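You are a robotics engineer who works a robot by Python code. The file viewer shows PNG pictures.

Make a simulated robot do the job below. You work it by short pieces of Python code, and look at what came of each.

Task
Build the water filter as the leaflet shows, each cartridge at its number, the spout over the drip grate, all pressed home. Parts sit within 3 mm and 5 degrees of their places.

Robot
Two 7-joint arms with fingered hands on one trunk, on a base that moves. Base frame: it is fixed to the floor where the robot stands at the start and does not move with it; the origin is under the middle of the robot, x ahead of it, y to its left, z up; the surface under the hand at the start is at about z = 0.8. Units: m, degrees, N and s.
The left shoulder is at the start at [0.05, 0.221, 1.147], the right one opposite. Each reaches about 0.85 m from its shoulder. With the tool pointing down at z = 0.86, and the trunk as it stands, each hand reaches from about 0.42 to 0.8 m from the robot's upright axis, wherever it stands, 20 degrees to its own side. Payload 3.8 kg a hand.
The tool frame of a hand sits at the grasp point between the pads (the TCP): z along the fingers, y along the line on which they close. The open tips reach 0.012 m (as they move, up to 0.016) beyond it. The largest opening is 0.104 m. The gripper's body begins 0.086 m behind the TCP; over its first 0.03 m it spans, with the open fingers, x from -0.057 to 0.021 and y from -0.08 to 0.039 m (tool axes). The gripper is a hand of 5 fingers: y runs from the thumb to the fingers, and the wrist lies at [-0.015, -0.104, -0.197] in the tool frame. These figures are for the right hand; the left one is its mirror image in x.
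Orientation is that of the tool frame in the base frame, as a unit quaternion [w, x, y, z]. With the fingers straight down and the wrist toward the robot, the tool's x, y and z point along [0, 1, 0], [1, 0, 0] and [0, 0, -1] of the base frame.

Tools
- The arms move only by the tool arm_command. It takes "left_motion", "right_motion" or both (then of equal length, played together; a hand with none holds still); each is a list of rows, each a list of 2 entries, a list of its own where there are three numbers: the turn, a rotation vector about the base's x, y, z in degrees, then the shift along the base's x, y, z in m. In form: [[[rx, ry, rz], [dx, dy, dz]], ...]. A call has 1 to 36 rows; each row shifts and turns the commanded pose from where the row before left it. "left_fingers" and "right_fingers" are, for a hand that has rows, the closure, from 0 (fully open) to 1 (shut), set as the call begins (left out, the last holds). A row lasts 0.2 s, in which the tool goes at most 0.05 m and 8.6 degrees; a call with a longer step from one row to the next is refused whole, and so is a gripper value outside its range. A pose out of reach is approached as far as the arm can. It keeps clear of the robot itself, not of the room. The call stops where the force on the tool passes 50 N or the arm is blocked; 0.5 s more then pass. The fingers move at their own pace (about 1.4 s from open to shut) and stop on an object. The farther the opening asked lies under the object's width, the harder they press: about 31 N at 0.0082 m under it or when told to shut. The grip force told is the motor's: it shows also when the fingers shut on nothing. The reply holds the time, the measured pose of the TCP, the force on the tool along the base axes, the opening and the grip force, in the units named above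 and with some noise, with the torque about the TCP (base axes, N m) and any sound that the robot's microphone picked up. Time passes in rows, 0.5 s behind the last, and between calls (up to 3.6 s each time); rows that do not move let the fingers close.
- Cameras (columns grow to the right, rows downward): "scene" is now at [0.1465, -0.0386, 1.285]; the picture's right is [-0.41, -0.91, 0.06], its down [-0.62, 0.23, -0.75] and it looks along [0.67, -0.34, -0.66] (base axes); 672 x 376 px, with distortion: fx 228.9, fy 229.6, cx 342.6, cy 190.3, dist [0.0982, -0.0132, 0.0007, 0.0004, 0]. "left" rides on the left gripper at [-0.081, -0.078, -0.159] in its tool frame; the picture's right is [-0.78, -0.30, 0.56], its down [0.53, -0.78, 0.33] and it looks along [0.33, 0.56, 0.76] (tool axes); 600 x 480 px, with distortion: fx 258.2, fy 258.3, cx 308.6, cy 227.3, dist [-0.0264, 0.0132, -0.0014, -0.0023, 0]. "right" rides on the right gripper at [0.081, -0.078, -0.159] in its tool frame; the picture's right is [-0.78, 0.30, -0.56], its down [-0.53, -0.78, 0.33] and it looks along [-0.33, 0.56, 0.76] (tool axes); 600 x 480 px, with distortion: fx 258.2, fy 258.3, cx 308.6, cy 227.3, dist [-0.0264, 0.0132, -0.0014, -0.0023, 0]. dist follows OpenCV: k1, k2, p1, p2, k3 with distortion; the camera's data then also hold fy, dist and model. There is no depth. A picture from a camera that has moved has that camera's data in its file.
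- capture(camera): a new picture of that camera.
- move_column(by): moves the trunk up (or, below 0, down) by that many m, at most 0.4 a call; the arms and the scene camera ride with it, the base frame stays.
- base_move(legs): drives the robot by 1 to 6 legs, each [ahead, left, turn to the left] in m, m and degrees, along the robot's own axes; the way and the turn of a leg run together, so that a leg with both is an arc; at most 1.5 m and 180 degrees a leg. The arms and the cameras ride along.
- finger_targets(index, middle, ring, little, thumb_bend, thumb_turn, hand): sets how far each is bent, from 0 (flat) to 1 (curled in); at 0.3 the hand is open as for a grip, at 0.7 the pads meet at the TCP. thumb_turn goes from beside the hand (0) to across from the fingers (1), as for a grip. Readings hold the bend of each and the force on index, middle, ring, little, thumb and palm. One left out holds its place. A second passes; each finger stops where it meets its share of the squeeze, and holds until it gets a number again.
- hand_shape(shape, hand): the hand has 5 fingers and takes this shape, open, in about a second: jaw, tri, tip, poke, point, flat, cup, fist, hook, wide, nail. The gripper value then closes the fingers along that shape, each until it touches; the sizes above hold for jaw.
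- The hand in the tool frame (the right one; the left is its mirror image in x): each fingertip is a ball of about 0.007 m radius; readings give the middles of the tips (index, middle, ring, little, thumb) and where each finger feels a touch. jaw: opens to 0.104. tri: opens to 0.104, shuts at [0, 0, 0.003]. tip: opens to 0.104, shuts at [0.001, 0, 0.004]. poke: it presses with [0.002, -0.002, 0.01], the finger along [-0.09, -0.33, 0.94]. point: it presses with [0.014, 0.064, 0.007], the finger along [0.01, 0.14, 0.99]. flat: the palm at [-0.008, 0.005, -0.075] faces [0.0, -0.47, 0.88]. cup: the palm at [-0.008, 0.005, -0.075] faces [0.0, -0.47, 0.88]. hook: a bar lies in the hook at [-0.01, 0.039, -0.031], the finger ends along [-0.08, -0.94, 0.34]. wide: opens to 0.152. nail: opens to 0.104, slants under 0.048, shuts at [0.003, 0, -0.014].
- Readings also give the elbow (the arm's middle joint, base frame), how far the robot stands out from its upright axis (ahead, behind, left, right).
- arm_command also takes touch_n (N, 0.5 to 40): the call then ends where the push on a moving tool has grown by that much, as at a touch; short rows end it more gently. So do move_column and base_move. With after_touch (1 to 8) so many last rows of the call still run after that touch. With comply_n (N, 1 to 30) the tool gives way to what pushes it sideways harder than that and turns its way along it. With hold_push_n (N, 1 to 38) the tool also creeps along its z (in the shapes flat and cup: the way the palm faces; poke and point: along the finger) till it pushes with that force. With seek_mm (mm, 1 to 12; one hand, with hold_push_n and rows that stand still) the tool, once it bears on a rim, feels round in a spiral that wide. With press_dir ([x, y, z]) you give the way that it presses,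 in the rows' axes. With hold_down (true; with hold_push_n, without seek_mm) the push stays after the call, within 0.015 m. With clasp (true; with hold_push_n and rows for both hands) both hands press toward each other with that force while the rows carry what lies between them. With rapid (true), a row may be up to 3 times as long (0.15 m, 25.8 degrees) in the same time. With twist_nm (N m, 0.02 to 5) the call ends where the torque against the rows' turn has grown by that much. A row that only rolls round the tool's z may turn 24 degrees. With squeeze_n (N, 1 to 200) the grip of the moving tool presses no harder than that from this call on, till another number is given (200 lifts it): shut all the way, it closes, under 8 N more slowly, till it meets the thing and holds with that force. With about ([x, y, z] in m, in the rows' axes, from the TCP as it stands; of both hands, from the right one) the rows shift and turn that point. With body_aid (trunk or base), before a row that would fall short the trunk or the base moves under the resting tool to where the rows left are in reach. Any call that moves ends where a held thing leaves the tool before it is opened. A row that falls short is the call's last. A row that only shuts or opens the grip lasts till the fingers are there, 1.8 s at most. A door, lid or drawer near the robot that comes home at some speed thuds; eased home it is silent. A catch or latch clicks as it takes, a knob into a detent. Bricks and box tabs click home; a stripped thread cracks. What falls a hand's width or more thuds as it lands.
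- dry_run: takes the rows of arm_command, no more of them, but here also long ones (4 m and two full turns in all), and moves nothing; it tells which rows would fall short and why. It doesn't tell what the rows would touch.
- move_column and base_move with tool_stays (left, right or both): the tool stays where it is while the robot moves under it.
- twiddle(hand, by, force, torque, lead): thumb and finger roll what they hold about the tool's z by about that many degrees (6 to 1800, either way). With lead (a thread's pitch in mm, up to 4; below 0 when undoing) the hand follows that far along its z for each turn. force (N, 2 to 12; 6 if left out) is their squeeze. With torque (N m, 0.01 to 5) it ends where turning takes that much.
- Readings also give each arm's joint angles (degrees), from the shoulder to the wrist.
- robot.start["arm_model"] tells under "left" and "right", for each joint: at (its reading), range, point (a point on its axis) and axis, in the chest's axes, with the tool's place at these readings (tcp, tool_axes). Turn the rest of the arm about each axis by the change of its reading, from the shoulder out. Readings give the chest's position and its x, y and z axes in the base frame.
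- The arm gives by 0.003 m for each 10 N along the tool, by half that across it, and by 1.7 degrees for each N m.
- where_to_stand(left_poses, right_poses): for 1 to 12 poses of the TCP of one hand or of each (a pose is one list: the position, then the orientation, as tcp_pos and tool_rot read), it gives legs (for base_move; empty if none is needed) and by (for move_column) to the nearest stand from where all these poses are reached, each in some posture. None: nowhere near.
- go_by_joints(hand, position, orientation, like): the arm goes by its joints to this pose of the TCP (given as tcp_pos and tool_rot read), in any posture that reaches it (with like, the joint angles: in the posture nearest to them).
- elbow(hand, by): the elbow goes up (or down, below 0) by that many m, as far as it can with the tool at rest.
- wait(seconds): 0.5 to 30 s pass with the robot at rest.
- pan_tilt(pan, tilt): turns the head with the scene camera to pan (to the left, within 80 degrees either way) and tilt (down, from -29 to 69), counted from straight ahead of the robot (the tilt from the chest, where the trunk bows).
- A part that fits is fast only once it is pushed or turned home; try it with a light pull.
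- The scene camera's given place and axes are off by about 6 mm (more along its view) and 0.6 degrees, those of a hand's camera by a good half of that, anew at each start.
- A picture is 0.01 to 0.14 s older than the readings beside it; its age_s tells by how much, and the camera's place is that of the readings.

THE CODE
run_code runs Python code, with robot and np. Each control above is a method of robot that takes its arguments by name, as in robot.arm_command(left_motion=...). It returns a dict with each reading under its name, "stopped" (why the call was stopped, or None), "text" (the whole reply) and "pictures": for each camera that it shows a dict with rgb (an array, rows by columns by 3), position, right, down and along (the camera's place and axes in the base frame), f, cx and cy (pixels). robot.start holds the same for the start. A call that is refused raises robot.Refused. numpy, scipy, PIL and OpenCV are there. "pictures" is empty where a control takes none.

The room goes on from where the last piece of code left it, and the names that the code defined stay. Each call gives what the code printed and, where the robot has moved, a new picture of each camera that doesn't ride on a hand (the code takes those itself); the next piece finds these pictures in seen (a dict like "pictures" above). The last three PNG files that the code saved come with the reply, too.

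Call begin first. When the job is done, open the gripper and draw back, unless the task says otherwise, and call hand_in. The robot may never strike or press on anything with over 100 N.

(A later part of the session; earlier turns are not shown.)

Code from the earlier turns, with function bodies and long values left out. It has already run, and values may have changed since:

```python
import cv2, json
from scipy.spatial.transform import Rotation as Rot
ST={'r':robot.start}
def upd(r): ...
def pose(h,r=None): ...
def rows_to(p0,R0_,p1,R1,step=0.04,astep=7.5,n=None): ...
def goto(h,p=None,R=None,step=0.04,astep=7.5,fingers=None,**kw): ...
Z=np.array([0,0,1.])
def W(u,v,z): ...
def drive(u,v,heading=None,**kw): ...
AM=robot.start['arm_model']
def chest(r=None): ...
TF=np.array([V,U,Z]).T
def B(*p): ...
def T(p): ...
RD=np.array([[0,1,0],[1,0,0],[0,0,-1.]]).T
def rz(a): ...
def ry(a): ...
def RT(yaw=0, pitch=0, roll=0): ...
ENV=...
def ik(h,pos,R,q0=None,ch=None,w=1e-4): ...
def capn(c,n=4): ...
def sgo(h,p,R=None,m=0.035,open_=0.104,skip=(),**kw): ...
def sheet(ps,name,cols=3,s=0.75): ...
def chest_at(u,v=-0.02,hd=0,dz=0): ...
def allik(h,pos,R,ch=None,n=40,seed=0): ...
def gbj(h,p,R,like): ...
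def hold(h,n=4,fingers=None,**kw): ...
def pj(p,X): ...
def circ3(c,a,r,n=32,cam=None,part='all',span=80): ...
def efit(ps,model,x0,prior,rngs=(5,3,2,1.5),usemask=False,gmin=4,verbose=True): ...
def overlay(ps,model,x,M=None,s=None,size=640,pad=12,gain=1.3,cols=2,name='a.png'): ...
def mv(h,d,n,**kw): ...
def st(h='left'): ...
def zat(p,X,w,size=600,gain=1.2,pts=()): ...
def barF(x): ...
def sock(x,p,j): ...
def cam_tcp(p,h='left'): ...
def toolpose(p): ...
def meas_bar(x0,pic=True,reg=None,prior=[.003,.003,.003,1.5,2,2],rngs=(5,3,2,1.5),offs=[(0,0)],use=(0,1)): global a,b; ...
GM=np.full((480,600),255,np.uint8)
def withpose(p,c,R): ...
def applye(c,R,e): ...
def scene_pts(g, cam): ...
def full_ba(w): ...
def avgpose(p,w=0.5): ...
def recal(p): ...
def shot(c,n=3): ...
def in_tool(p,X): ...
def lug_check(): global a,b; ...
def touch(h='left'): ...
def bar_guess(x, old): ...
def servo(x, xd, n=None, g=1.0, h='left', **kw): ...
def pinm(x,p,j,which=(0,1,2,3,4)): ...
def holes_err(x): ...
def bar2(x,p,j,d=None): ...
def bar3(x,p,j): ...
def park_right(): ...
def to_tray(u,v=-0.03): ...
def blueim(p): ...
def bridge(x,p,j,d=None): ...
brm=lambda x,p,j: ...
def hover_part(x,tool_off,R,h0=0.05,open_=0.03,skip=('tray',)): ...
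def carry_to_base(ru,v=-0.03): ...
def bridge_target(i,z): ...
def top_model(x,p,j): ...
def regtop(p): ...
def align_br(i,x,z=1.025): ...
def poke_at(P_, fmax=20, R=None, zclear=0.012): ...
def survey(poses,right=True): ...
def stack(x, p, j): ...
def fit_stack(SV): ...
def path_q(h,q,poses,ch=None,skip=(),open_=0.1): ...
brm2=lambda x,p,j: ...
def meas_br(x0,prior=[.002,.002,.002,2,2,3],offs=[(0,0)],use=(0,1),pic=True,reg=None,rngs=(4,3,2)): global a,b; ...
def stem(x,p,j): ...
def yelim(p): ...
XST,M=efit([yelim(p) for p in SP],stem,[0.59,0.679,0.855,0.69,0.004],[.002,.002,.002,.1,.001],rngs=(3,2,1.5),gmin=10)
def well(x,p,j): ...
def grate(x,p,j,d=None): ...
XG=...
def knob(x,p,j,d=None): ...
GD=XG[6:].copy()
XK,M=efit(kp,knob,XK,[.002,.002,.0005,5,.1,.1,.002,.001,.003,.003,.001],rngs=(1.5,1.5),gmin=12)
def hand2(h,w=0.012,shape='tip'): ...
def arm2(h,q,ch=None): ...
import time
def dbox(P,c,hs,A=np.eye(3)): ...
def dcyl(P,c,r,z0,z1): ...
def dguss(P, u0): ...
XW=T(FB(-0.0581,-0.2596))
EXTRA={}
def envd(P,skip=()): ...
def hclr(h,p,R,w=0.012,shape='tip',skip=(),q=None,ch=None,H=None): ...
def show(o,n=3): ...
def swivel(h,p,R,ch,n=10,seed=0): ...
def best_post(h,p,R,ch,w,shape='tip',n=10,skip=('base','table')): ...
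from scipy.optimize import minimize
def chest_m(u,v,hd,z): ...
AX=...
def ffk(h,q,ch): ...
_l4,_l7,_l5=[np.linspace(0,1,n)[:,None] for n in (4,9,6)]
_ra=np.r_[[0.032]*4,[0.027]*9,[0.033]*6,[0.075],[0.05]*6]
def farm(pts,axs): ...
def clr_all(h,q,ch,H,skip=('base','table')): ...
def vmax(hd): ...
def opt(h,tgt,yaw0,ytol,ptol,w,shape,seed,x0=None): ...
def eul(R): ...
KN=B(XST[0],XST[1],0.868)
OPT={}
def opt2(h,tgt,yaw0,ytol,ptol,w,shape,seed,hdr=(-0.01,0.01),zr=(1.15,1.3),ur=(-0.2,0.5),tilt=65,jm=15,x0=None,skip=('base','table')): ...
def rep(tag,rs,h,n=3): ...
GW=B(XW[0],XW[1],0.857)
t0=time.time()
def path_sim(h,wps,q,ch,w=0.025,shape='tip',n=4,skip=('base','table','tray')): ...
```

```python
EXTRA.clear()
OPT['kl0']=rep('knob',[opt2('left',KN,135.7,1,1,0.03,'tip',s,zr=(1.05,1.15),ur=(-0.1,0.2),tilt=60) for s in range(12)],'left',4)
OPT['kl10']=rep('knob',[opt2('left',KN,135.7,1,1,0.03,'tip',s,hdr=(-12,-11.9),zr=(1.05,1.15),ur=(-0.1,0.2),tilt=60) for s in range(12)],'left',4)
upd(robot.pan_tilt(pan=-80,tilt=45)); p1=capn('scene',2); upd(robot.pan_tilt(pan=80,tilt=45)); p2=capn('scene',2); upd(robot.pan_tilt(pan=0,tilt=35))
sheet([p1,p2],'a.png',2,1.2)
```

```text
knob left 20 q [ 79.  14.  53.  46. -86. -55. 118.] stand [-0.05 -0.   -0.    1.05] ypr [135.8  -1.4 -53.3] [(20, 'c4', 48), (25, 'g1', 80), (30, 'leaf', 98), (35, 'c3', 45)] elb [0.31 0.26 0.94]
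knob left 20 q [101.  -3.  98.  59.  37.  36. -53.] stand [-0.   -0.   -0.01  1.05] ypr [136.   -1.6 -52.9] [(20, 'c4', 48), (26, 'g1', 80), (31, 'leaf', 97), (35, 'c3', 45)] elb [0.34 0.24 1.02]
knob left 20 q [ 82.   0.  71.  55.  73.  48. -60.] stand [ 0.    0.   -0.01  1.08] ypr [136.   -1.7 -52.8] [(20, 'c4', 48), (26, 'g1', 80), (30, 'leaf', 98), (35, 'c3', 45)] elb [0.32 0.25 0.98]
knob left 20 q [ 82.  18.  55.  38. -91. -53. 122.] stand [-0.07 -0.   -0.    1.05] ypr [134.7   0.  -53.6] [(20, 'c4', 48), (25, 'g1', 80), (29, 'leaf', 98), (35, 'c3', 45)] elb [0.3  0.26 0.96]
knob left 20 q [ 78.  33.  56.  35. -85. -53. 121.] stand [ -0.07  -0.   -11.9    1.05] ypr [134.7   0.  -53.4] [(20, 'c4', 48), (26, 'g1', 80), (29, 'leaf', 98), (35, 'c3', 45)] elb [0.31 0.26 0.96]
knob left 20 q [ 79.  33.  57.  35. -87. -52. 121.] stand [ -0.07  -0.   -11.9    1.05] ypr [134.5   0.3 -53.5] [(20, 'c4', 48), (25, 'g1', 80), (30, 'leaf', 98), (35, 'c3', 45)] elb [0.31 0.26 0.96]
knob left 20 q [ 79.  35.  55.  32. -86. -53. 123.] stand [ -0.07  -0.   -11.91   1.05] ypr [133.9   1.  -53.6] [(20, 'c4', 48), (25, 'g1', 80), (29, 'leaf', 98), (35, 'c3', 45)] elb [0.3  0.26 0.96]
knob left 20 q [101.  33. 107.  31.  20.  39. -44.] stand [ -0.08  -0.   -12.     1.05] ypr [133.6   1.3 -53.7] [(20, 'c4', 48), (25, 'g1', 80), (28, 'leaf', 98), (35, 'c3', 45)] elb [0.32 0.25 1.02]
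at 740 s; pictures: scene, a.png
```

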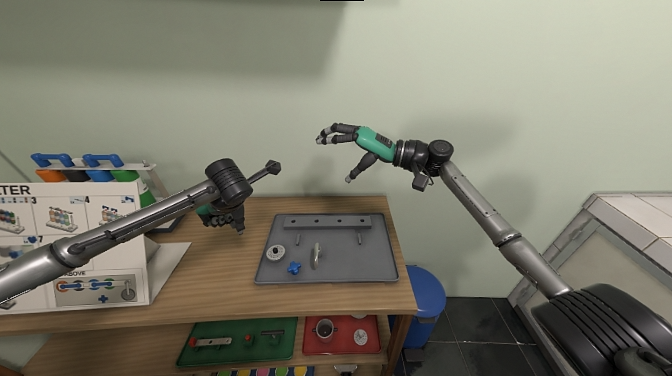

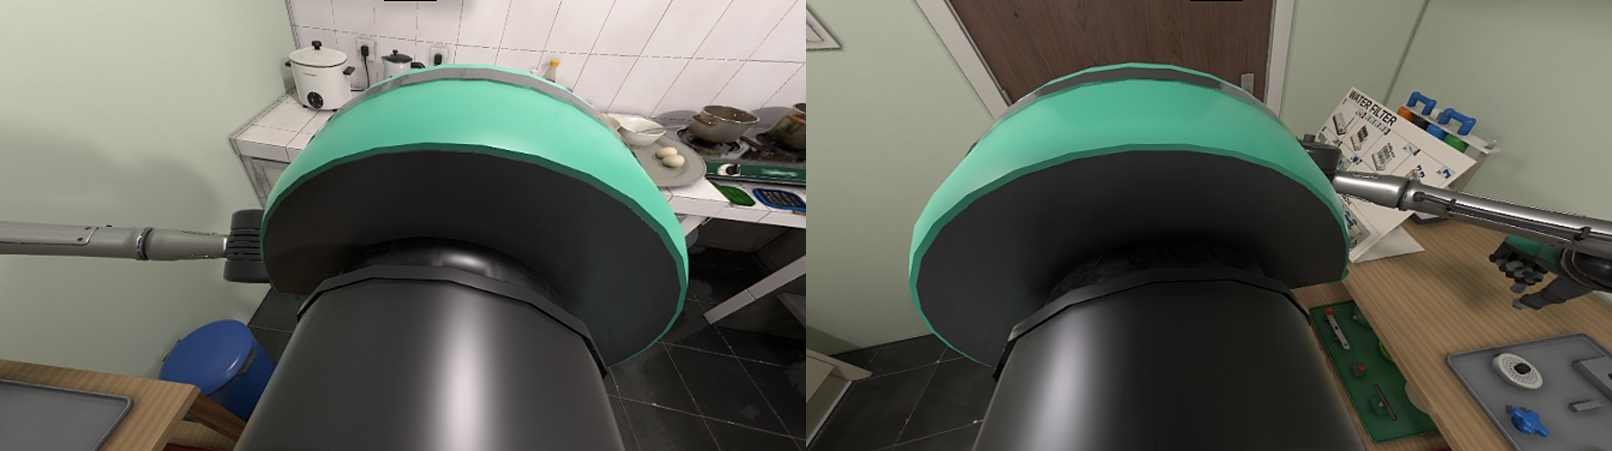

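```python
EXTRA['spout']=lambda P:dbox(P,*ENV['spout']); EXTRA['knob']=lambda P:dcyl(P,XK,0.02,0.8,0.829); EXTRA['grate']=lambda P:dcyl(P,XG,0.027,0.8,0.837)
def now(h='left',w=None,shape='tip',skip=('base','table','tray')):
    q=np.array(ST['r'][h+'_joint angles']); p,R=pose(h); w=ST['r'][h+'_gripper_width'] if w is None else w
    _,_,pts,axs=ffk(h,q,chest()); H=hand2(h,w,shape); P2,r2=farm(pts,axs); D=envd(np.vstack([p+H[0]@R.T,P2])@TF,skip); r=np.r_[H[1],r2]
    o=sorted([((v-r).min(),k,int((v-r).argmin())) for k,v in D.items()])
    print(h,T(p).round(4),eul(R),'q',q.round(),'elb',T(ST['r'][h+'_elbow']).round(2),show(o,4)); return o[0][0]
assert sgo('left',B(0.47,0.25,1.09),RT(50,0),open_=0.03)
assert sgo('right',B(0.46,-0.14,1.16),RT(55,40))
upd(robot.move_column(by=-0.1)); print(chest())
drive(-0.25,-0.10,-48)
now('left'); now('right')
ch=chest(); RG=RT(105,0,-15); P0=B(0.468,0.183,0.98)
qt,e=ik('left',P0,RG,[75,-8,63,50,-93,-68,85],ch); print(qt.round(),e)
q0=np.array(ST['r']['left_joint angles']); H=hand2('left',0.02)
for t in np.linspace(0,1,9):
    q=q0+(qt-q0)*t; p,R,D=clr_all('left',q,ch,H,()); o=sorted([(v.min(),k,int(v.argmin())) for k,v in D.items()]); print(T(p).round(2),eul(R),show(o,2))
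print(robot.dry_run(left_motion=rows_to(*pose('left'),P0,RG,0.04,7))['text'])
```

```text
goto err [-0.0023  0.0011  0.0022] 0.1
(array([-0.0625,  0.0595,  1.1517]), array([[ 0.6578,  0.7473,  0.0939],
       [-0.7399,  0.6644, -0.1055],
       [-0.1412, -0.0001,  0.99  ]]))
base at [-0.2493 -0.1007  0.    ] -47.9
left [0.4639 0.0097 0.9891] [50.3 -0.2  0.3] q [  71.   41.  -49.  101.   32. -115.   81.] elb [0.17 0.15 1.06] [(104, 'spout', 0), (175, 'knob', 0), (175, 'rack', 0), (193, 'grate', 0)]
right [ 0.4544 -0.3811  1.0622] [55.4 40.2 -0. ] q [ 41.  46. -15. 109.  93. -52. -29.] elb [ 0.09 -0.68  0.99] [(264, 'wall', 38), (353, 'rack', 0), (433, 'spout', 0), (443, 'shelf', 7)]
[ 68. -23.  44.  87. -82. -87.  60.] 1.083364636360881e-05
[0.46 0.01 0.99] [50.3 -0.2  0.2] [(104, 'spout', 0), (166, 'tray', 0)]
[ 0.51 -0.    1.07] [ 51.1   7.4 -14.7] [(190, 'spout', 45), (196, 'table', 108)]
[0.54 0.01 1.14] [ 54.1  12.5 -27.7] [(141, 'shelf', 81), (185, 'table', 108)]
[0.55 0.05 1.19] [ 60.7  13.9 -37.9] [(99, 'shelf', 81), (175, 'spout', 108)]
[0.55 0.09 1.21] [ 71.8  10.8 -43.9] [(83, 'shelf', 81), (169, 'spout', 108)]
[0.54 0.14 1.19] [ 85.3   4.7 -44.3] [(91, 'shelf', 81), (167, 'table', 108)]
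[0.52 0.18 1.13] [ 96.7  -0.2 -38.7] [(127, 'shelf', 81), (165, 'table', 108)]
[0.5  0.19 1.06] [103.3  -1.5 -28.5] [(166, 'table', 108), (192, 'shelf', 81)]
[0.47 0.18 0.98] [105.   0. -15.] [(131, 'grate', 45), (132, 'spout', 45)]
every row is in reach
left fingertips at the last pose, as now bent (base frame): [[0.457, -0.215, 0.976], [0.428, -0.218, 1.023], [0.412, -0.211, 1.027], [0.4, -0.204, 1.03], [0.44, -0.24, 0.977]]
at 747 s; pictures: scene
```

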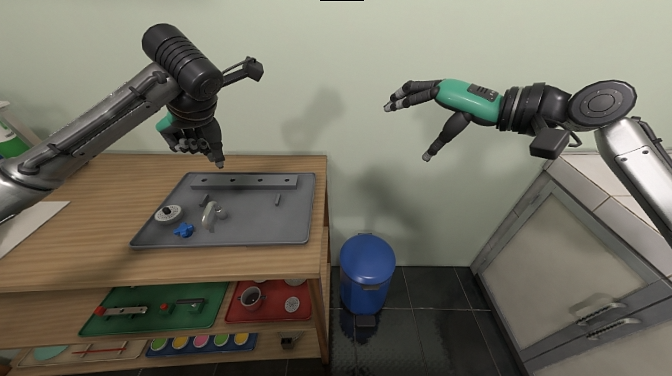

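```python
assert sgo('left',B(0.50,0.2,1.0),RG,open_=0.03)
now('left')
p,R=pose('left'); ch=chest()
for m,q in allik('left',p,R,ch,n=30):
    if q[1]<90: print(round(m),q.round(),T(ffk('left',q,ch)[2][3]).round(2))
```

```text
left [0.5002 0.1985 0.9999] [105.   -0.3 -14.9] q [  78.   47.  -52.   76.   28. -115.  115.] elb [0.16 0.17 1.09] [(151, 'grate', 45), (159, 'spout', 45), (171, 'wall', 81), (173, 'rack', 45)]
15 [  66.   -6.   26.   76.  -64. -100.   67.] [ 0.21 -0.05  1.02]
13 [  65.   -3.   23.   76.  -60. -102.   68.] [ 0.21 -0.03  1.01]
13 [  65.   -3.   22.   76.  -59. -102.   68.] [ 0.21 -0.03  1.01]
12 [ 109.   52.  -99.   76. -121.  103.  -52.] [0.15 0.18 1.18]
10 [  71.  -13.   37.   76.  106.   93. -116.] [ 0.22 -0.08  1.03]
10 [  71.  -13.   37.   76.  105.   93. -116.] [ 0.22 -0.08  1.03]
6 [  75.  -17.   45.   76.   98.   87. -117.] [ 0.22 -0.1   1.05]
5 [ 76. -18.  47.  76. -84. -86.  63.] [ 0.22 -0.1   1.06]
4 [129. -19. 132.  76.  15.  49. -90.] [ 0.2  -0.1   1.27]
4 [  89.   51.  -70.   76.   41. -111.  121.] [0.16 0.18 1.13]
2 [ 79. -21.  53.  76. -89. -83.  63.] [ 0.22 -0.11  1.07]
1 [  82.   49.  -58.   76.   33. -114.  117.] [0.16 0.17 1.1 ]
0 [ 61.  17.  -2.  76. 151. 115. -98.] [0.19 0.06 1.  ]
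0 [  79.   47.  -52.   76.   29. -115.  115.] [0.16 0.17 1.09]
0 [  79.   47.  -52.   76. -151.  115.  -65.] [0.16 0.17 1.09]
0 [ 61.  17.  -2.  76. 151. 115. -98.] [0.19 0.06 1.  ]
0 [  79.   47.  -52.   76.   29. -115.  115.] [0.16 0.17 1.09]
0 [  61.   17.   -2.   76.  -29. -115.   82.] [0.19 0.06 1.  ]
0 [  83.  -23.   59.   76.   86.   79. -117.] [ 0.22 -0.12  1.09]
0 [  79.   47.  -52.   76.   29. -115.  115.] [0.16 0.17 1.09]
0 [ 83. -23.  59.  76. -94. -79.  63.] [ 0.22 -0.12  1.09]
0 [  61.   17.   -2.   76.  -29. -115.   82.] [0.19 0.06 1.  ]
0 [  79.   47.  -52.   76.   29. -115.  115.] [0.16 0.17 1.09]
at 749 s; pictures: scene
```

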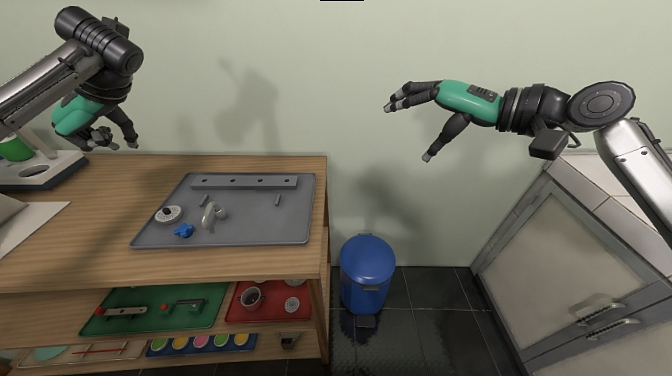

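```python
def jsim(h,qt,w=0.02,shape='tip',n=9):
    q0=np.array(ST['r'][h+'_joint angles']); H=hand2(h,w,shape); m=9
    for t in np.linspace(0,1,n):
        q=q0+(np.array(qt)-q0)*t; p,R,D=clr_all(h,q,chest(),H,()); o=sorted([(v.min(),k,int(v.argmin())) for k,v in D.items()]); m=min(m,o[0][0])
        if t in (0,.25,.5,.75,1): print('  ',T(p).round(2),eul(R),show(o,2))
    return m
P0=B(0.49,0.2,1.0); qt,e=ik('left',P0,RG,[66,-6,26,76,-64,-100,67]); print(qt.round(),e)
if jsim('left',qt)>0.08:
    gbj('left',P0,RG,qt); now('left')
```

```text
[  65.   -6.   26.   79.  -64. -100.   65.] 6.265535911504443e-07
   [0.5 0.2 1. ] [105.2  -0.2 -14.8] [(151, 'grate', 45), (159, 'spout', 45)]
   [0.55 0.16 1.08] [ 96.    0.7 -27.4] [(170, 'wall', 81), (180, 'shelf', 81)]
   [0.56 0.16 1.12] [ 95.3   1.1 -33.6] [(142, 'shelf', 81), (181, 'wall', 81)]
   [0.54 0.18 1.09] [100.4   0.1 -30. ] [(164, 'table', 108), (165, 'shelf', 81)]
   [0.49 0.2  1.  ] [105.   0. -15.] [(148, 'table', 108), (151, 'grate', 45)]
left [0.49   0.2    0.9997] [63.4, -2.7, 22.2, 78.8, -59.2, -103.0, 66.9] [ 0.209 -0.031  1.002]
left [0.49   0.2    0.9997] [105.   -0.2 -15.1] q [  63.   -3.   22.   79.  -59. -103.   67.] elb [ 0.21 -0.03  1.  ] [(151, 'grate', 45), (159, 'spout', 45), (177, 'rack', 45), (179, 'knob', 45)]
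at 751 s; pictures: scene
```

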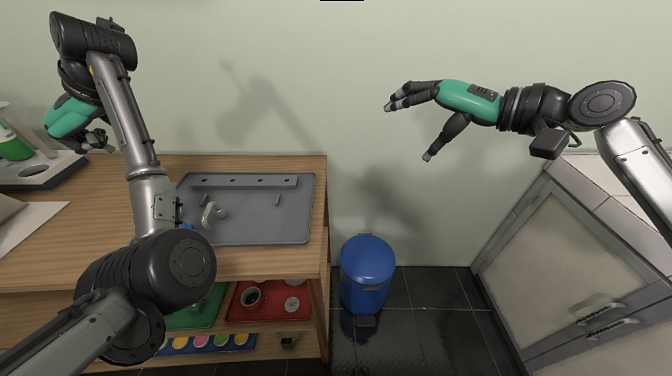

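```python
hold('left',4,0.72,squeeze_n=5); touch()
def pinch_c(h='left'):
    f=np.array(ST['r'][h+'_fingertips']); return (f[0]+f[4])/2
pc=pinch_c(); print(pc)
PIP=B(XG[0],XG[1],0.8315)
goto('left',PIP-RG@pc+Z*0.10,RG,step=0.02); now('left'); a1=shot('left')
goto('left',PIP-RG@pc+Z*0.03,RG,step=0.015); now('left'); a2=shot('left')
for a in (a1,a2): a['mask']=GM
x,M=efit([a1,a2],lambda x,p,j:grate(x,p,j,GD),XG[:6],[.002,.002,.0003,.01,.1,.1],usemask=True)
o=overlay([a1,a2],lambda x,p,j:grate(x,p,j,GD),x,M,size=600,name=None)
sheet([a2['rgb'][:,60:540],cv2.resize(o[0],(480,480)),cv2.resize(o[1],(480,480)),zat(a2,PIP,50,480)],'a.png',2,1.2)
```

```text
tips [[0.0006, 0.0206, 0.004], [0.0087, -0.0038, -0.0475]] [0.0001, -0.022, 0.0027] touch []
[ 0.0003 -0.0007  0.0034]
left [0.4678 0.1821 0.933 ] [105.1   0.1 -15.1] q [  50.   -1.   16.   87.  -51. -104.   73.] elb [ 0.17 -0.03  0.95] [(84, 'grate', 45), (96, 'spout', 48), (105, 'knob', 45), (130, 'rack', 45)]
left [0.4683 0.1849 0.8669] [105.    0.2 -14.9] q [ 43.   0.  15.  84. -47. -99.  80.] elb [ 0.14 -0.02  0.92] [(18, 'grate', 45), (56, 'knob', 45), (71, 'spout', 50), (89, 'rack', 45)]
n 108 med px 0.28 x [ 0.4685  0.1815  0.8047 -0.      0.0331 -0.0478] sd [0.0001 0.0001 0.0003 0.01   0.0975 0.0977]
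at 755 s; pictures: scene, a.png
```

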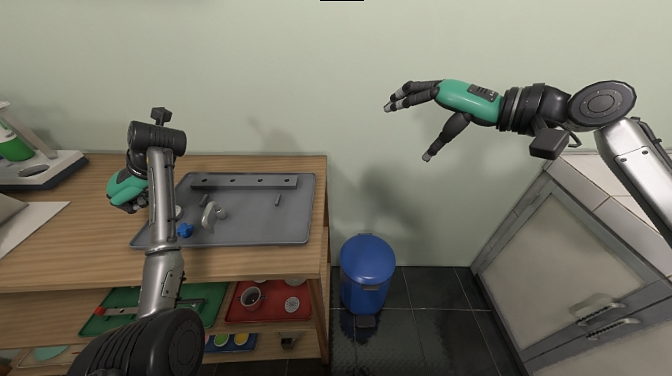

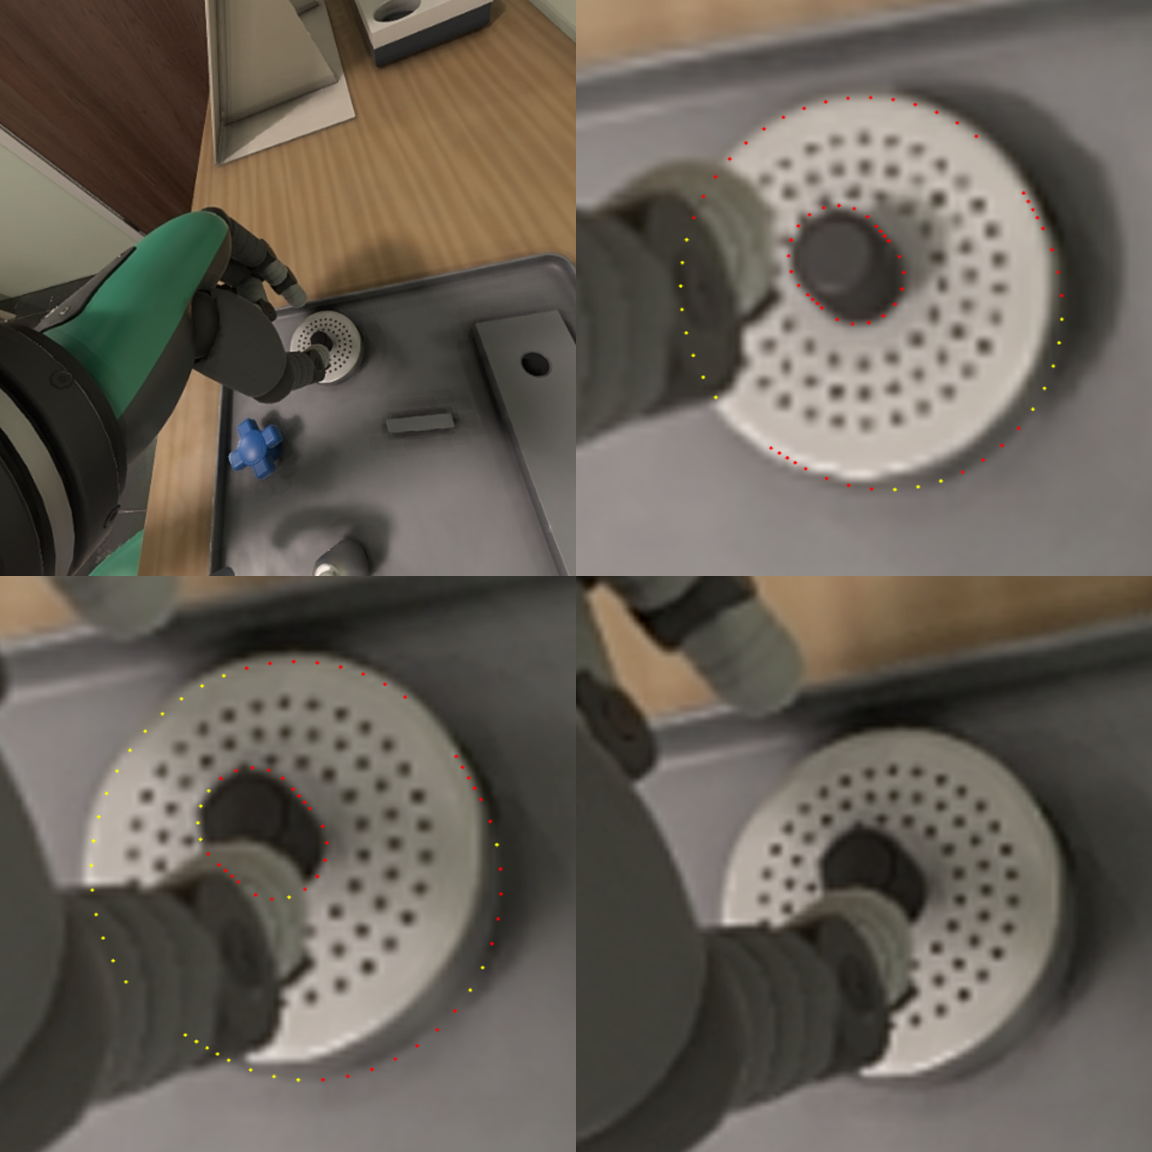

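```python
XG2=x.copy(); PIP=B((x[0]*2+XG[0])/3,(x[1]*2+XG[1])/3,0.8318)
tg=PIP-RG@pc
goto('left',tg+Z*0.012,RG,step=0.006,touch_n=3); st()
goto('left',tg,RG,step=0.004,touch_n=2.5); st(); touch(); now('left')
p,R=pose('left'); print('pip in tool',(R.T@(PIP-p)).round(4),'pinch',pinch_c())
a=shot('left'); a['mask']=GM
x,M=efit([a],lambda x,p,j:grate(x,p,j,GD),XG2[:6],[.002,.002,.0002,.01,.1,.1],usemask=True)
print('pip in tool (camera)',in_tool(a,B(x[0],x[1],0.8318)).round(4))
sheet([zat(a,PIP,50,600)]+overlay([a],lambda x,p,j:grate(x,p,j,GD),x,M,size=600,name=None),'a.png',2,1)
```

```text
t 756.3 T [0.4657 0.1811 0.8471] rot [-10.4 -13.8 104.4] F [-0.3  0.7 -0.2] M [-0.02  0.01  0.02] w 0.031 gf 0.1 [0.1, 0.0, 0.0, 0.1, 0.0, 0.1] 
t 757.5 T [0.4674 0.1847 0.8358] rot [-10.5 -13.7 104.4] F [-0.7  0.2  0.9] M [0.01 0.01 0.01] w 0.031 gf 0.0 [0.0, 0.0, 0.1, 0.0, 0.0, 0.0] 
  tips [[0.0006, 0.0206, 0.004], [0.0087, -0.0038, -0.0475]] [0.0001, -0.022, 0.0027] touch []
left [0.4674 0.1847 0.8358] [105.1  -0.  -15. ] q [ 41.   0.  16.  82. -46. -96.  83.] elb [ 0.13 -0.02  0.92] [(-13, 'grate', 45), (41, 'knob', 48), (62, 'spout', 53), (82, 'rack', 45)]
pip in tool [ 0.0008 -0.003   0.0039] pinch [ 0.0003 -0.0007  0.0034]
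n 31 med px 0.23 x [ 0.4684  0.1823  0.8047 -0.      0.0419 -0.034 ] sd [0.0001 0.0001 0.0002 0.01   0.0997 0.0994]
pip in tool (camera) [ 0.0002 -0.0015  0.0025]
at 758 s; pictures: scene, a.png
```

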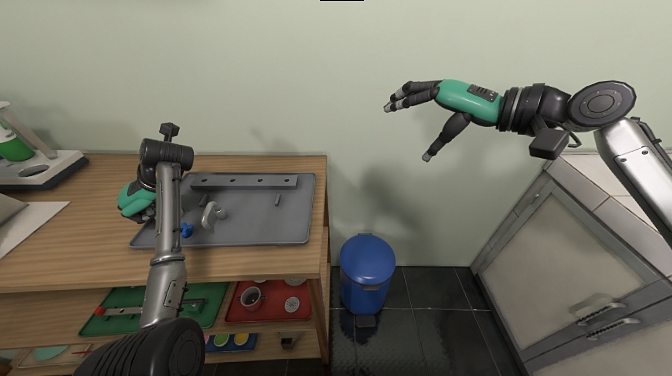

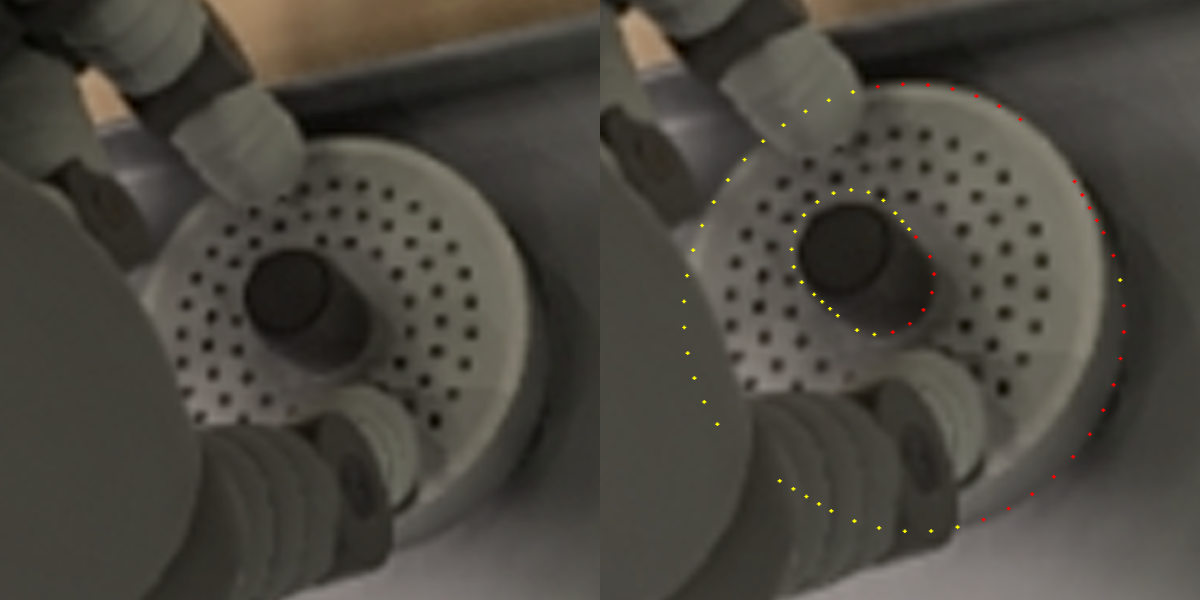

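```python
hold('left',10,1.0,squeeze_n=5); st(); touch()
hold('left',3,1.0,squeeze_n=10); st(); touch()
b0=shot('left')
mv('left',[0,0,0.015],4); st(); touch()
mv('left',[0,0,0.045],4); st(); now('left')
b1=shot('left')
sheet([zat(b0,b0['tool'][0]+b0['tool'][1]@np.array([0,0,0.01]),50,600),zat(b1,b1['tool'][0]+b1['tool'][1]@np.array([0,0,0.01]),50,600)],'a.png',2,1)
```

```text
t 760.5 T [0.4677 0.1844 0.8363] rot [-10.8 -13.3 103.9] F [ 0.6 -0.4  0.6] M [ 0.03 -0.01  0.02] w 0.0082 gf 5.1 [5.2, 0.0, 0.0, 0.0, 4.8, 0.0] 
  tips [[-0.0013, 0.01, 0.0039], [0.0093, -0.0025, -0.0564]] [0.0, -0.0138, 0.0039] touch ['left_touch: [[-0.0003, 0.0054, 0.0038], -, -, -, [0.0002, -0.0074, 0.0034]]']
t 761.2 T [0.469  0.1846 0.8352] rot [-10.8 -13.3 103.9] F [0.2 0.6 0.5] M [ 0.05 -0.02  0.  ] w 0.0074 gf 9.7 [9.8, 0.0, 0.1, 0.0, 9.9, 0.1] 
  tips [[-0.0013, 0.01, 0.0039], [0.0082, -0.0022, -0.0587]] [0.0003, -0.0131, 0.0022] touch ['left_touch: [[-0.0013, 0.0053, 0.0044], -, -, -, [0.0002, -0.0079, 0.0029]]']
t 762.6 T [0.468  0.1829 0.8508] rot [-10.8 -13.3 103.9] F [-0.2  0.3  0.2] M [-0.05 -0.01  0.02] w 0.0086 gf 10.0 [10.2, 0.0, 0.1, 0.1, 9.9, 0.1] 
  tips [[-0.0013, 0.01, 0.0039], [0.0082, -0.0022, -0.0587]] [0.0007, -0.0141, 0.0032] touch ['left_touch: [[0.0009, 0.005, 0.0037], -, -, -, [-0.0002, -0.0077, 0.0027]]']
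t 763.8 T [0.4683 0.1829 0.8957] rot [-10.8 -13.3 103.9] F [ 0.4 -0.2 -0.1] M [ 0.01  0.   -0.02] w 0.0087 gf 9.8 [10.2, 0.0, 0.1, 0.0, 10.0, 0.0] 
left [0.4683 0.1829 0.8957] [104.6  -0.3 -14.9] q [  46.    0.   15.   86.  -47. -102.   77.] elb [ 0.15 -0.02  0.93] [(47, 'grate', 45), (78, 'knob', 45), (85, 'spout', 48), (106, 'rack', 45)]
at 764 s; pictures: scene, a.png
```

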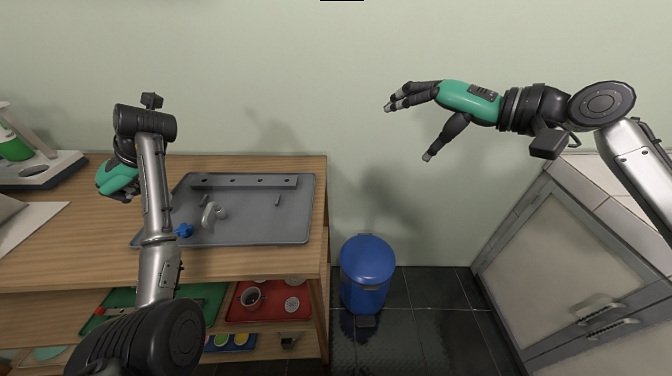

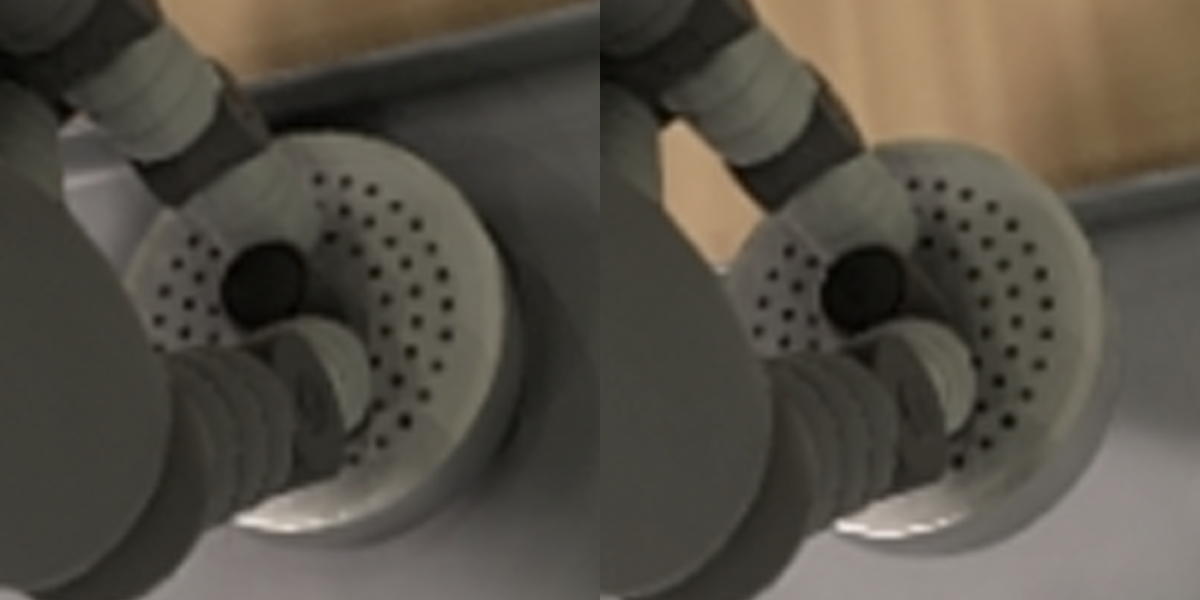

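```python
EXTRA.pop('grate')
RG=RT(108,0,-15)
goto('left',B(0.535,0.19,0.905),RG,step=0.02); now('left')
drive(-0.12,-0.03,-48); now('left'); now('right'); st()
p,R=pose('left'); q=np.array(ST['r']['left_joint angles'])
path_sim('left',[(B(0.605,0.47,0.905),RG),(B(0.605,0.575,0.90),RG),(GW,RG)],q,chest_at(0.03,-0.03))
path_sim('left',[(B(0.605,0.50,0.905),RG),(B(0.605,0.575,0.90),RG),(GW,RG)],q,chest_at(0.06,-0.03))
c=shot('left'); sheet([c],'a.png',1,1.5)
```

```text
left [0.5335 0.1918 0.9058] [108.2  -0.1 -15.1] q [ 61.   3.  15.  61. -49. -97.  88.] elb [ 0.2  -0.01  1.  ] [(74, 'rack', 45), (111, 'spout', 48), (122, 'knob', 41), (134, 'wall', 81)]
base at [-0.1254 -0.029   0.    ] -47.8
left [0.6041 0.3181 0.9066] [108.2   0.2 -15.3] q [ 61.   3.  15.  61. -49. -97.  88.] elb [0.27 0.12 0.99] [(64, 'wall', 81), (107, 'spout', 108), (130, 'knob', 108), (133, 'rack', 48)]
right [ 0.5262 -0.2542  1.0629] [55.5 40.1  0. ] q [ 40.  46. -15. 109.  93. -52. -29.] elb [ 0.16 -0.55  0.98] [(192, 'wall', 38), (259, 'rack', 45), (337, 'spout', 0), (369, 'shelf', 7)]
t 767.0 T [0.6041 0.3181 0.9066] rot [-10.3 -14.5 107.5] F [-0.1  0.1 -0.6] M [ 0.01 -0.03 -0.01] w 0.0087 gf 9.8 [10.1, 0.1, 0.0, 0.0, 10.1, 0.0] 
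[0.605 0.47  0.905] [108.  -0. -15.] [ 61.   3.  15.  61. -49. -98.  88.] e 0.0 elb [0.27 0.27 0.99] [(62, 'wall', 81), (67, 'leaf', 34), (76, 'g1', 38)]
[0.605 0.575 0.9  ] [108.  -0. -15.] [ 67.  13.  19.  47. -45. -87.  85.] e 0.0 elb [0.28 0.33 1.03] [(9, 'leaf', 98), (36, 'riser', 45), (37, 'bar', 53)]
[0.605 0.575 0.857] [108.  -0. -15.] [ 65.  13.  19.  43. -45. -83.  89.] e 0.0 elb [0.27 0.33 1.02] [(10, 'leaf', 97), (36, 'riser', 45), (40, 'bar', 54)]
[0.605 0.5   0.905] [108.  -0. -15.] [ 61.   3.  15.  61. -49. -98.  88.] e 0.0 elb [0.27 0.3  0.99] [(58, 'leaf', 80), (58, 'g1', 38), (60, 'bar', 56)]
[0.605 0.575 0.9  ] [108.  -0. -15.] [ 65.  10.  18.  52. -46. -91.  85.] e 0.0 elb [0.27 0.34 1.01] [(6, 'leaf', 98), (36, 'riser', 45), (36, 'bar', 53)]
[0.605 0.575 0.857] [108.  -0. -15.] [ 62.  10.  19.  49. -46. -86.  89.] e 0.0 elb [0.27 0.34 1.  ] [(8, 'leaf', 98), (36, 'riser', 45), (40, 'bar', 54)]
at 767 s; pictures: scene, a.png
```

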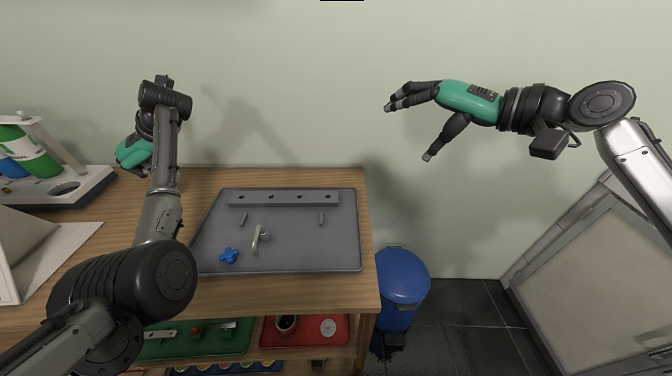

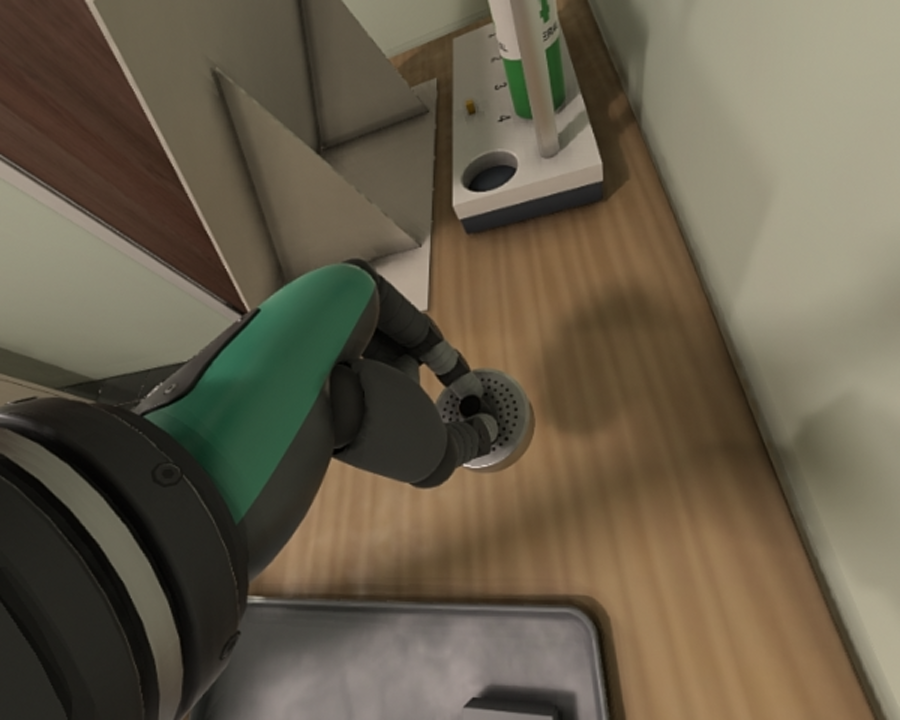

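```python
goto('left',B(0.605,0.36,0.905),RG,step=0.02); now('left')
r=upd(robot.elbow(hand='left',by=0.04)); now('left'); st()
q=np.array(ST['r']['left_joint angles'])
path_sim('left',[(B(0.605,0.485,0.905),RG),(B(0.605,0.575,0.90),RG),(GW,RG)],q,chest_at(0.0,-0.03))
```

```text
left [0.6039 0.3601 0.9042] [108.3   0.1 -15.1] q [ 63.   7.  17.  56. -47. -94.  86.] elb [0.27 0.14 1.  ] [(63, 'wall', 81), (108, 'leaf', 34), (119, 'spout', 108), (133, 'foot', 3)]
left [0.6063 0.359  0.9046] [108.2  -0.  -15.1] q [ 74.  -9.  52.  56. -82. -78.  79.] elb [0.29 0.08 1.04] [(61, 'wall', 81), (110, 'leaf', 34), (124, 'spout', 108), (135, 'foot', 3)]
t 769.5 T [0.6063 0.359  0.9046] rot [-10.3 -14.2 107.5] F [ 0.3 -1.  -0.9] M [ 0.02  0.04 -0.01] w 0.0087 gf 10.5 [10.1, 0.1, 0.1, 0.0, 9.9, 0.0] 
[0.605 0.485 0.905] [108.  -0. -15.] [ 74.  -9.  52.  57. -82. -78.  78.] e 0.0 elb [0.29 0.2  1.04] [(62, 'wall', 81), (64, 'leaf', 80), (66, 'g1', 38)]
[0.605 0.575 0.9  ] [108.  -0. -15.] [ 79.   6.  54.  40. -80. -73.  79.] e 0.0 elb [0.3  0.28 1.07] [(27, 'leaf', 97), (36, 'riser', 45), (37, 'bar', 53)]
[0.605 0.575 0.857] [108.  -0. -15.] [ 76.   8.  55.  35. -80. -69.  84.] e 0.0 elb [0.29 0.29 1.06] [(24, 'leaf', 97), (36, 'riser', 45), (43, 'bar', 60)]
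at 769 s; pictures: scene
```

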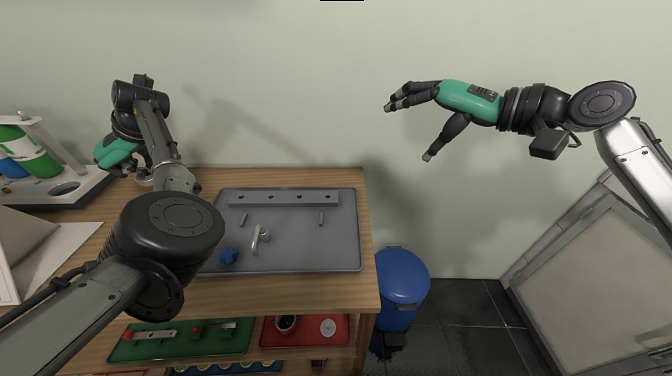

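```python
drive(0.025,-0.03,-48); now('left'); now('right'); st()
upd(robot.elbow(hand='left',by=0.012)); now('left')
upd(robot.pan_tilt(pan=35,tilt=25))
c1=shot('left'); c1['mask']=GM
q=np.array(ST['r']['left_joint angles'])
path_sim('left',[(B(0.605,0.575,0.90),RG),(GW,RG)],q,chest())
sheet([c1],'a.png',1,1.5)
```

```text
base at [ 0.0305 -0.0288  0.    ] -47.8
left [0.6055 0.5157 0.9031] [108.6  -0.1 -15.1] q [ 74.  -9.  51.  56. -82. -78.  79.] elb [0.29 0.23 1.04] [(52, 'bar', 56), (53, 'g1', 70), (55, 'leaf', 79), (56, 'riser', 3)]
right [ 0.525  -0.0987  1.0632] [55.6 40.  -0.1] q [ 40.  46. -15. 109.  93. -52. -29.] elb [ 0.16 -0.4   0.98] [(193, 'wall', 38), (200, 'rack', 45), (221, 'spout', 45), (305, 'knob', 45)]
t 771.3 T [0.6055 0.5157 0.9031] rot [-10.3 -14.3 107.8] F [-0.2  0.3 -0.2] M [-0.03  0.03 -0.03] w 0.009 gf 10.0 [9.2, 0.0, 0.1, 0.1, 9.1, 0.0] 
left [0.6047 0.5133 0.904 ] [108.5   0.  -15.1] q [ 76. -11.  58.  56. -88. -75.  79.] elb [0.3  0.22 1.05] [(53, 'g1', 38), (54, 'bar', 56), (55, 'leaf', 79), (58, 'riser', 3)]
[0.605 0.575 0.9  ] [108.  -0. -15.] [ 79.  -1.  59.  46. -86. -72.  78.] e 0.0 elb [0.3  0.27 1.07] [(29, 'leaf', 97), (36, 'riser', 45), (36, 'bar', 53)]
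[0.605 0.575 0.857] [108.  -0. -15.] [ 76.   1.  60.  42. -86. -69.  82.] e 0.0 elb [0.3  0.28 1.05] [(26, 'leaf', 97), (36, 'riser', 45), (43, 'bar', 60)]
at 774 s; pictures: scene, a.png
```

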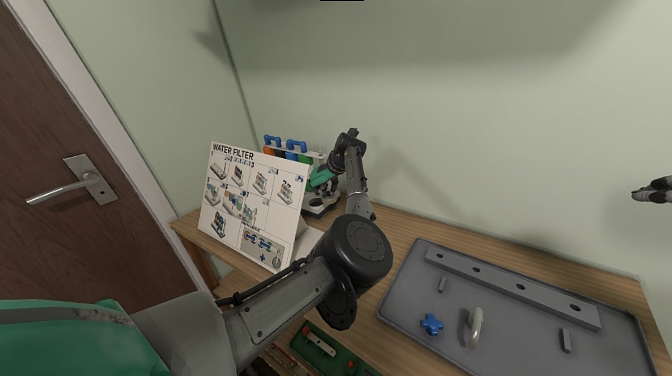

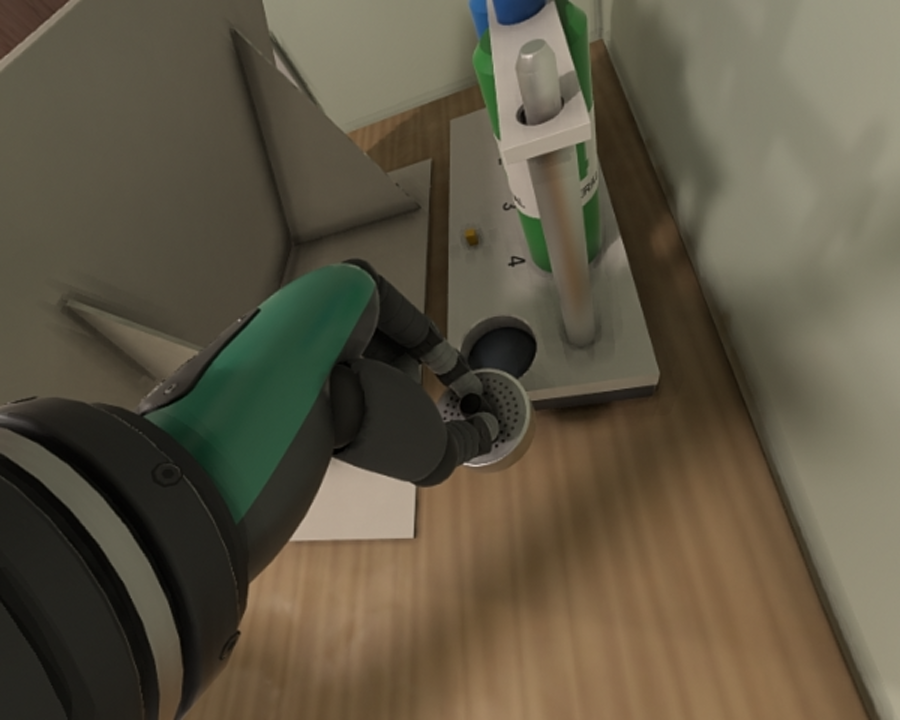

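```python
def well(x,p,j): return [circ3(B(x[0],x[1],0.8446),Z,x[2],48)]
def g_guess(p):
    t,R=p['tool']; return np.r_[T(t+R@GOFF)-[0,0,0.0273],0,0,0]
GOFF=np.array([-0.0003,-0.0015,0.003])
gm=lambda x,p,j:grate(x,p,j,GD)
def hide(p,xg,grow=3):
    m=GM.copy(); c=B(xg[:3]); pts=np.vstack([circ3(c,Z,0.0263,24)[0],circ3(c+Z*0.018,Z,0.0263,24)[0]]); hull=cv2.convexHull(pj(p,pts).astype(np.int32)); mm=np.zeros_like(m,np.uint8); cv2.fillConvexPoly(mm,hull,1); mm=cv2.dilate(mm,np.ones((2*grow+1,)*2,np.uint8)); q=dict(p); q['mask']=(m>0)&(mm==0); return q
def meas_g(c):
    c['mask']=GM; xg,M=efit([c],gm,g_guess(c),[.001,.001,.0004,.01,2,2],rngs=(3,2,1.5),usemask=True)
    cw=hide(c,xg); xw,Mw=efit([cw],well,[XW[0],XW[1],0.0275],[.002,.002,.0006],rngs=(3,2,1.5),usemask=True)
    print('grate-well mm',((xg[:2]-xw[:2])*1e3).round(1),'bottom over top',round((xg[2]-0.8446)*1e3,1),'tilt',xg[4:6].round(1))
    sheet(overlay([c],gm,xg,M,size=600,name=None)+overlay([cw],well,xw,Mw,size=600,name=None),'a.png',2,1); return xg,xw
xg,xw=meas_g(c1)
```

```text
n 30 med px 0.26 x [ 0.606   0.5106  0.8735  0.      1.0087 -0.6827] sd [0.0002 0.0003 0.0004 0.01   1.2885 1.1183]
n 26 med px 0.05 x [0.6052 0.5726 0.0276] sd [0.0002 0.0002 0.0002]
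grate-well mm [  0.8 -62. ] bottom over top 28.9 tilt [ 1.  -0.7]
at 774 s; pictures: a.png
```

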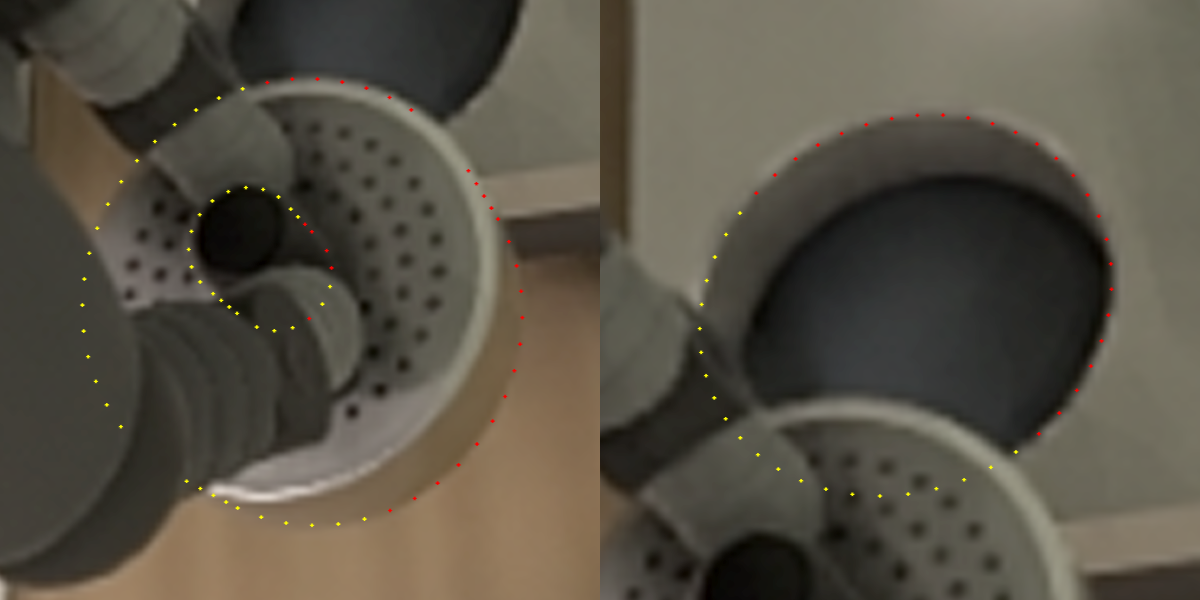

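```python
r=mv('left',[-0.0004,0.031,-0.005],5,touch_n=5); cl=now('left'); st()
assert not r['stopped'] and cl>0.02
r=mv('left',[-0.0004,0.031,-0.008],5,touch_n=5); cl=now('left'); st()
c2=shot('left'); xg,xw=meas_g(c2)
```

```text
left [0.6037 0.5465 0.8972] [108.5   0.  -15.1] q [ 74.  -4.  50.  52. -79. -77.  79.] elb [0.29 0.25 1.04] [(45, 'riser', 0), (47, 'bar', 57), (47, 'g1', 70), (49, 'leaf', 77)]
t 775.4 T [0.6037 0.5465 0.8972] rot [-10.2 -14.3 107.8] F [-0.6  0.   0.1] M [-0.03 -0.02 -0.02] w 0.008 gf 8.6 [7.9, 0.0, 0.0, 0.0, 7.8, 0.0] 
left [0.603  0.5758 0.891 ] [108.6  -0.1 -15.1] q [ 74.   3.  48.  45. -75. -76.  80.] elb [0.3  0.29 1.05] [(23, 'leaf', 97), (38, 'riser', 45), (40, 'bar', 54), (48, 'c4', 3)]
t 777.2 T [0.603  0.5758 0.891 ] rot [-10.3 -14.3 107.8] F [-0.2  0.2 -0.8] M [-0.    0.01 -0.02] w 0.009 gf 5.5 [4.9, 0.1, 0.1, 0.0, 4.8, 0.0] 
n 26 med px 0.19 x [0.605  0.5742 0.8605 0.     1.9824 1.7093] sd [0.0002 0.0002 0.0004 0.01   1.3259 0.9012]
n 14 med px 0.07 x [0.6056 0.5736 0.0276] sd [0.0004 0.0003 0.0004]
grate-well mm [-0.7  0.7] bottom over top 15.9 tilt [2.  1.7]
at 777 s; pictures: scene, a.png
```

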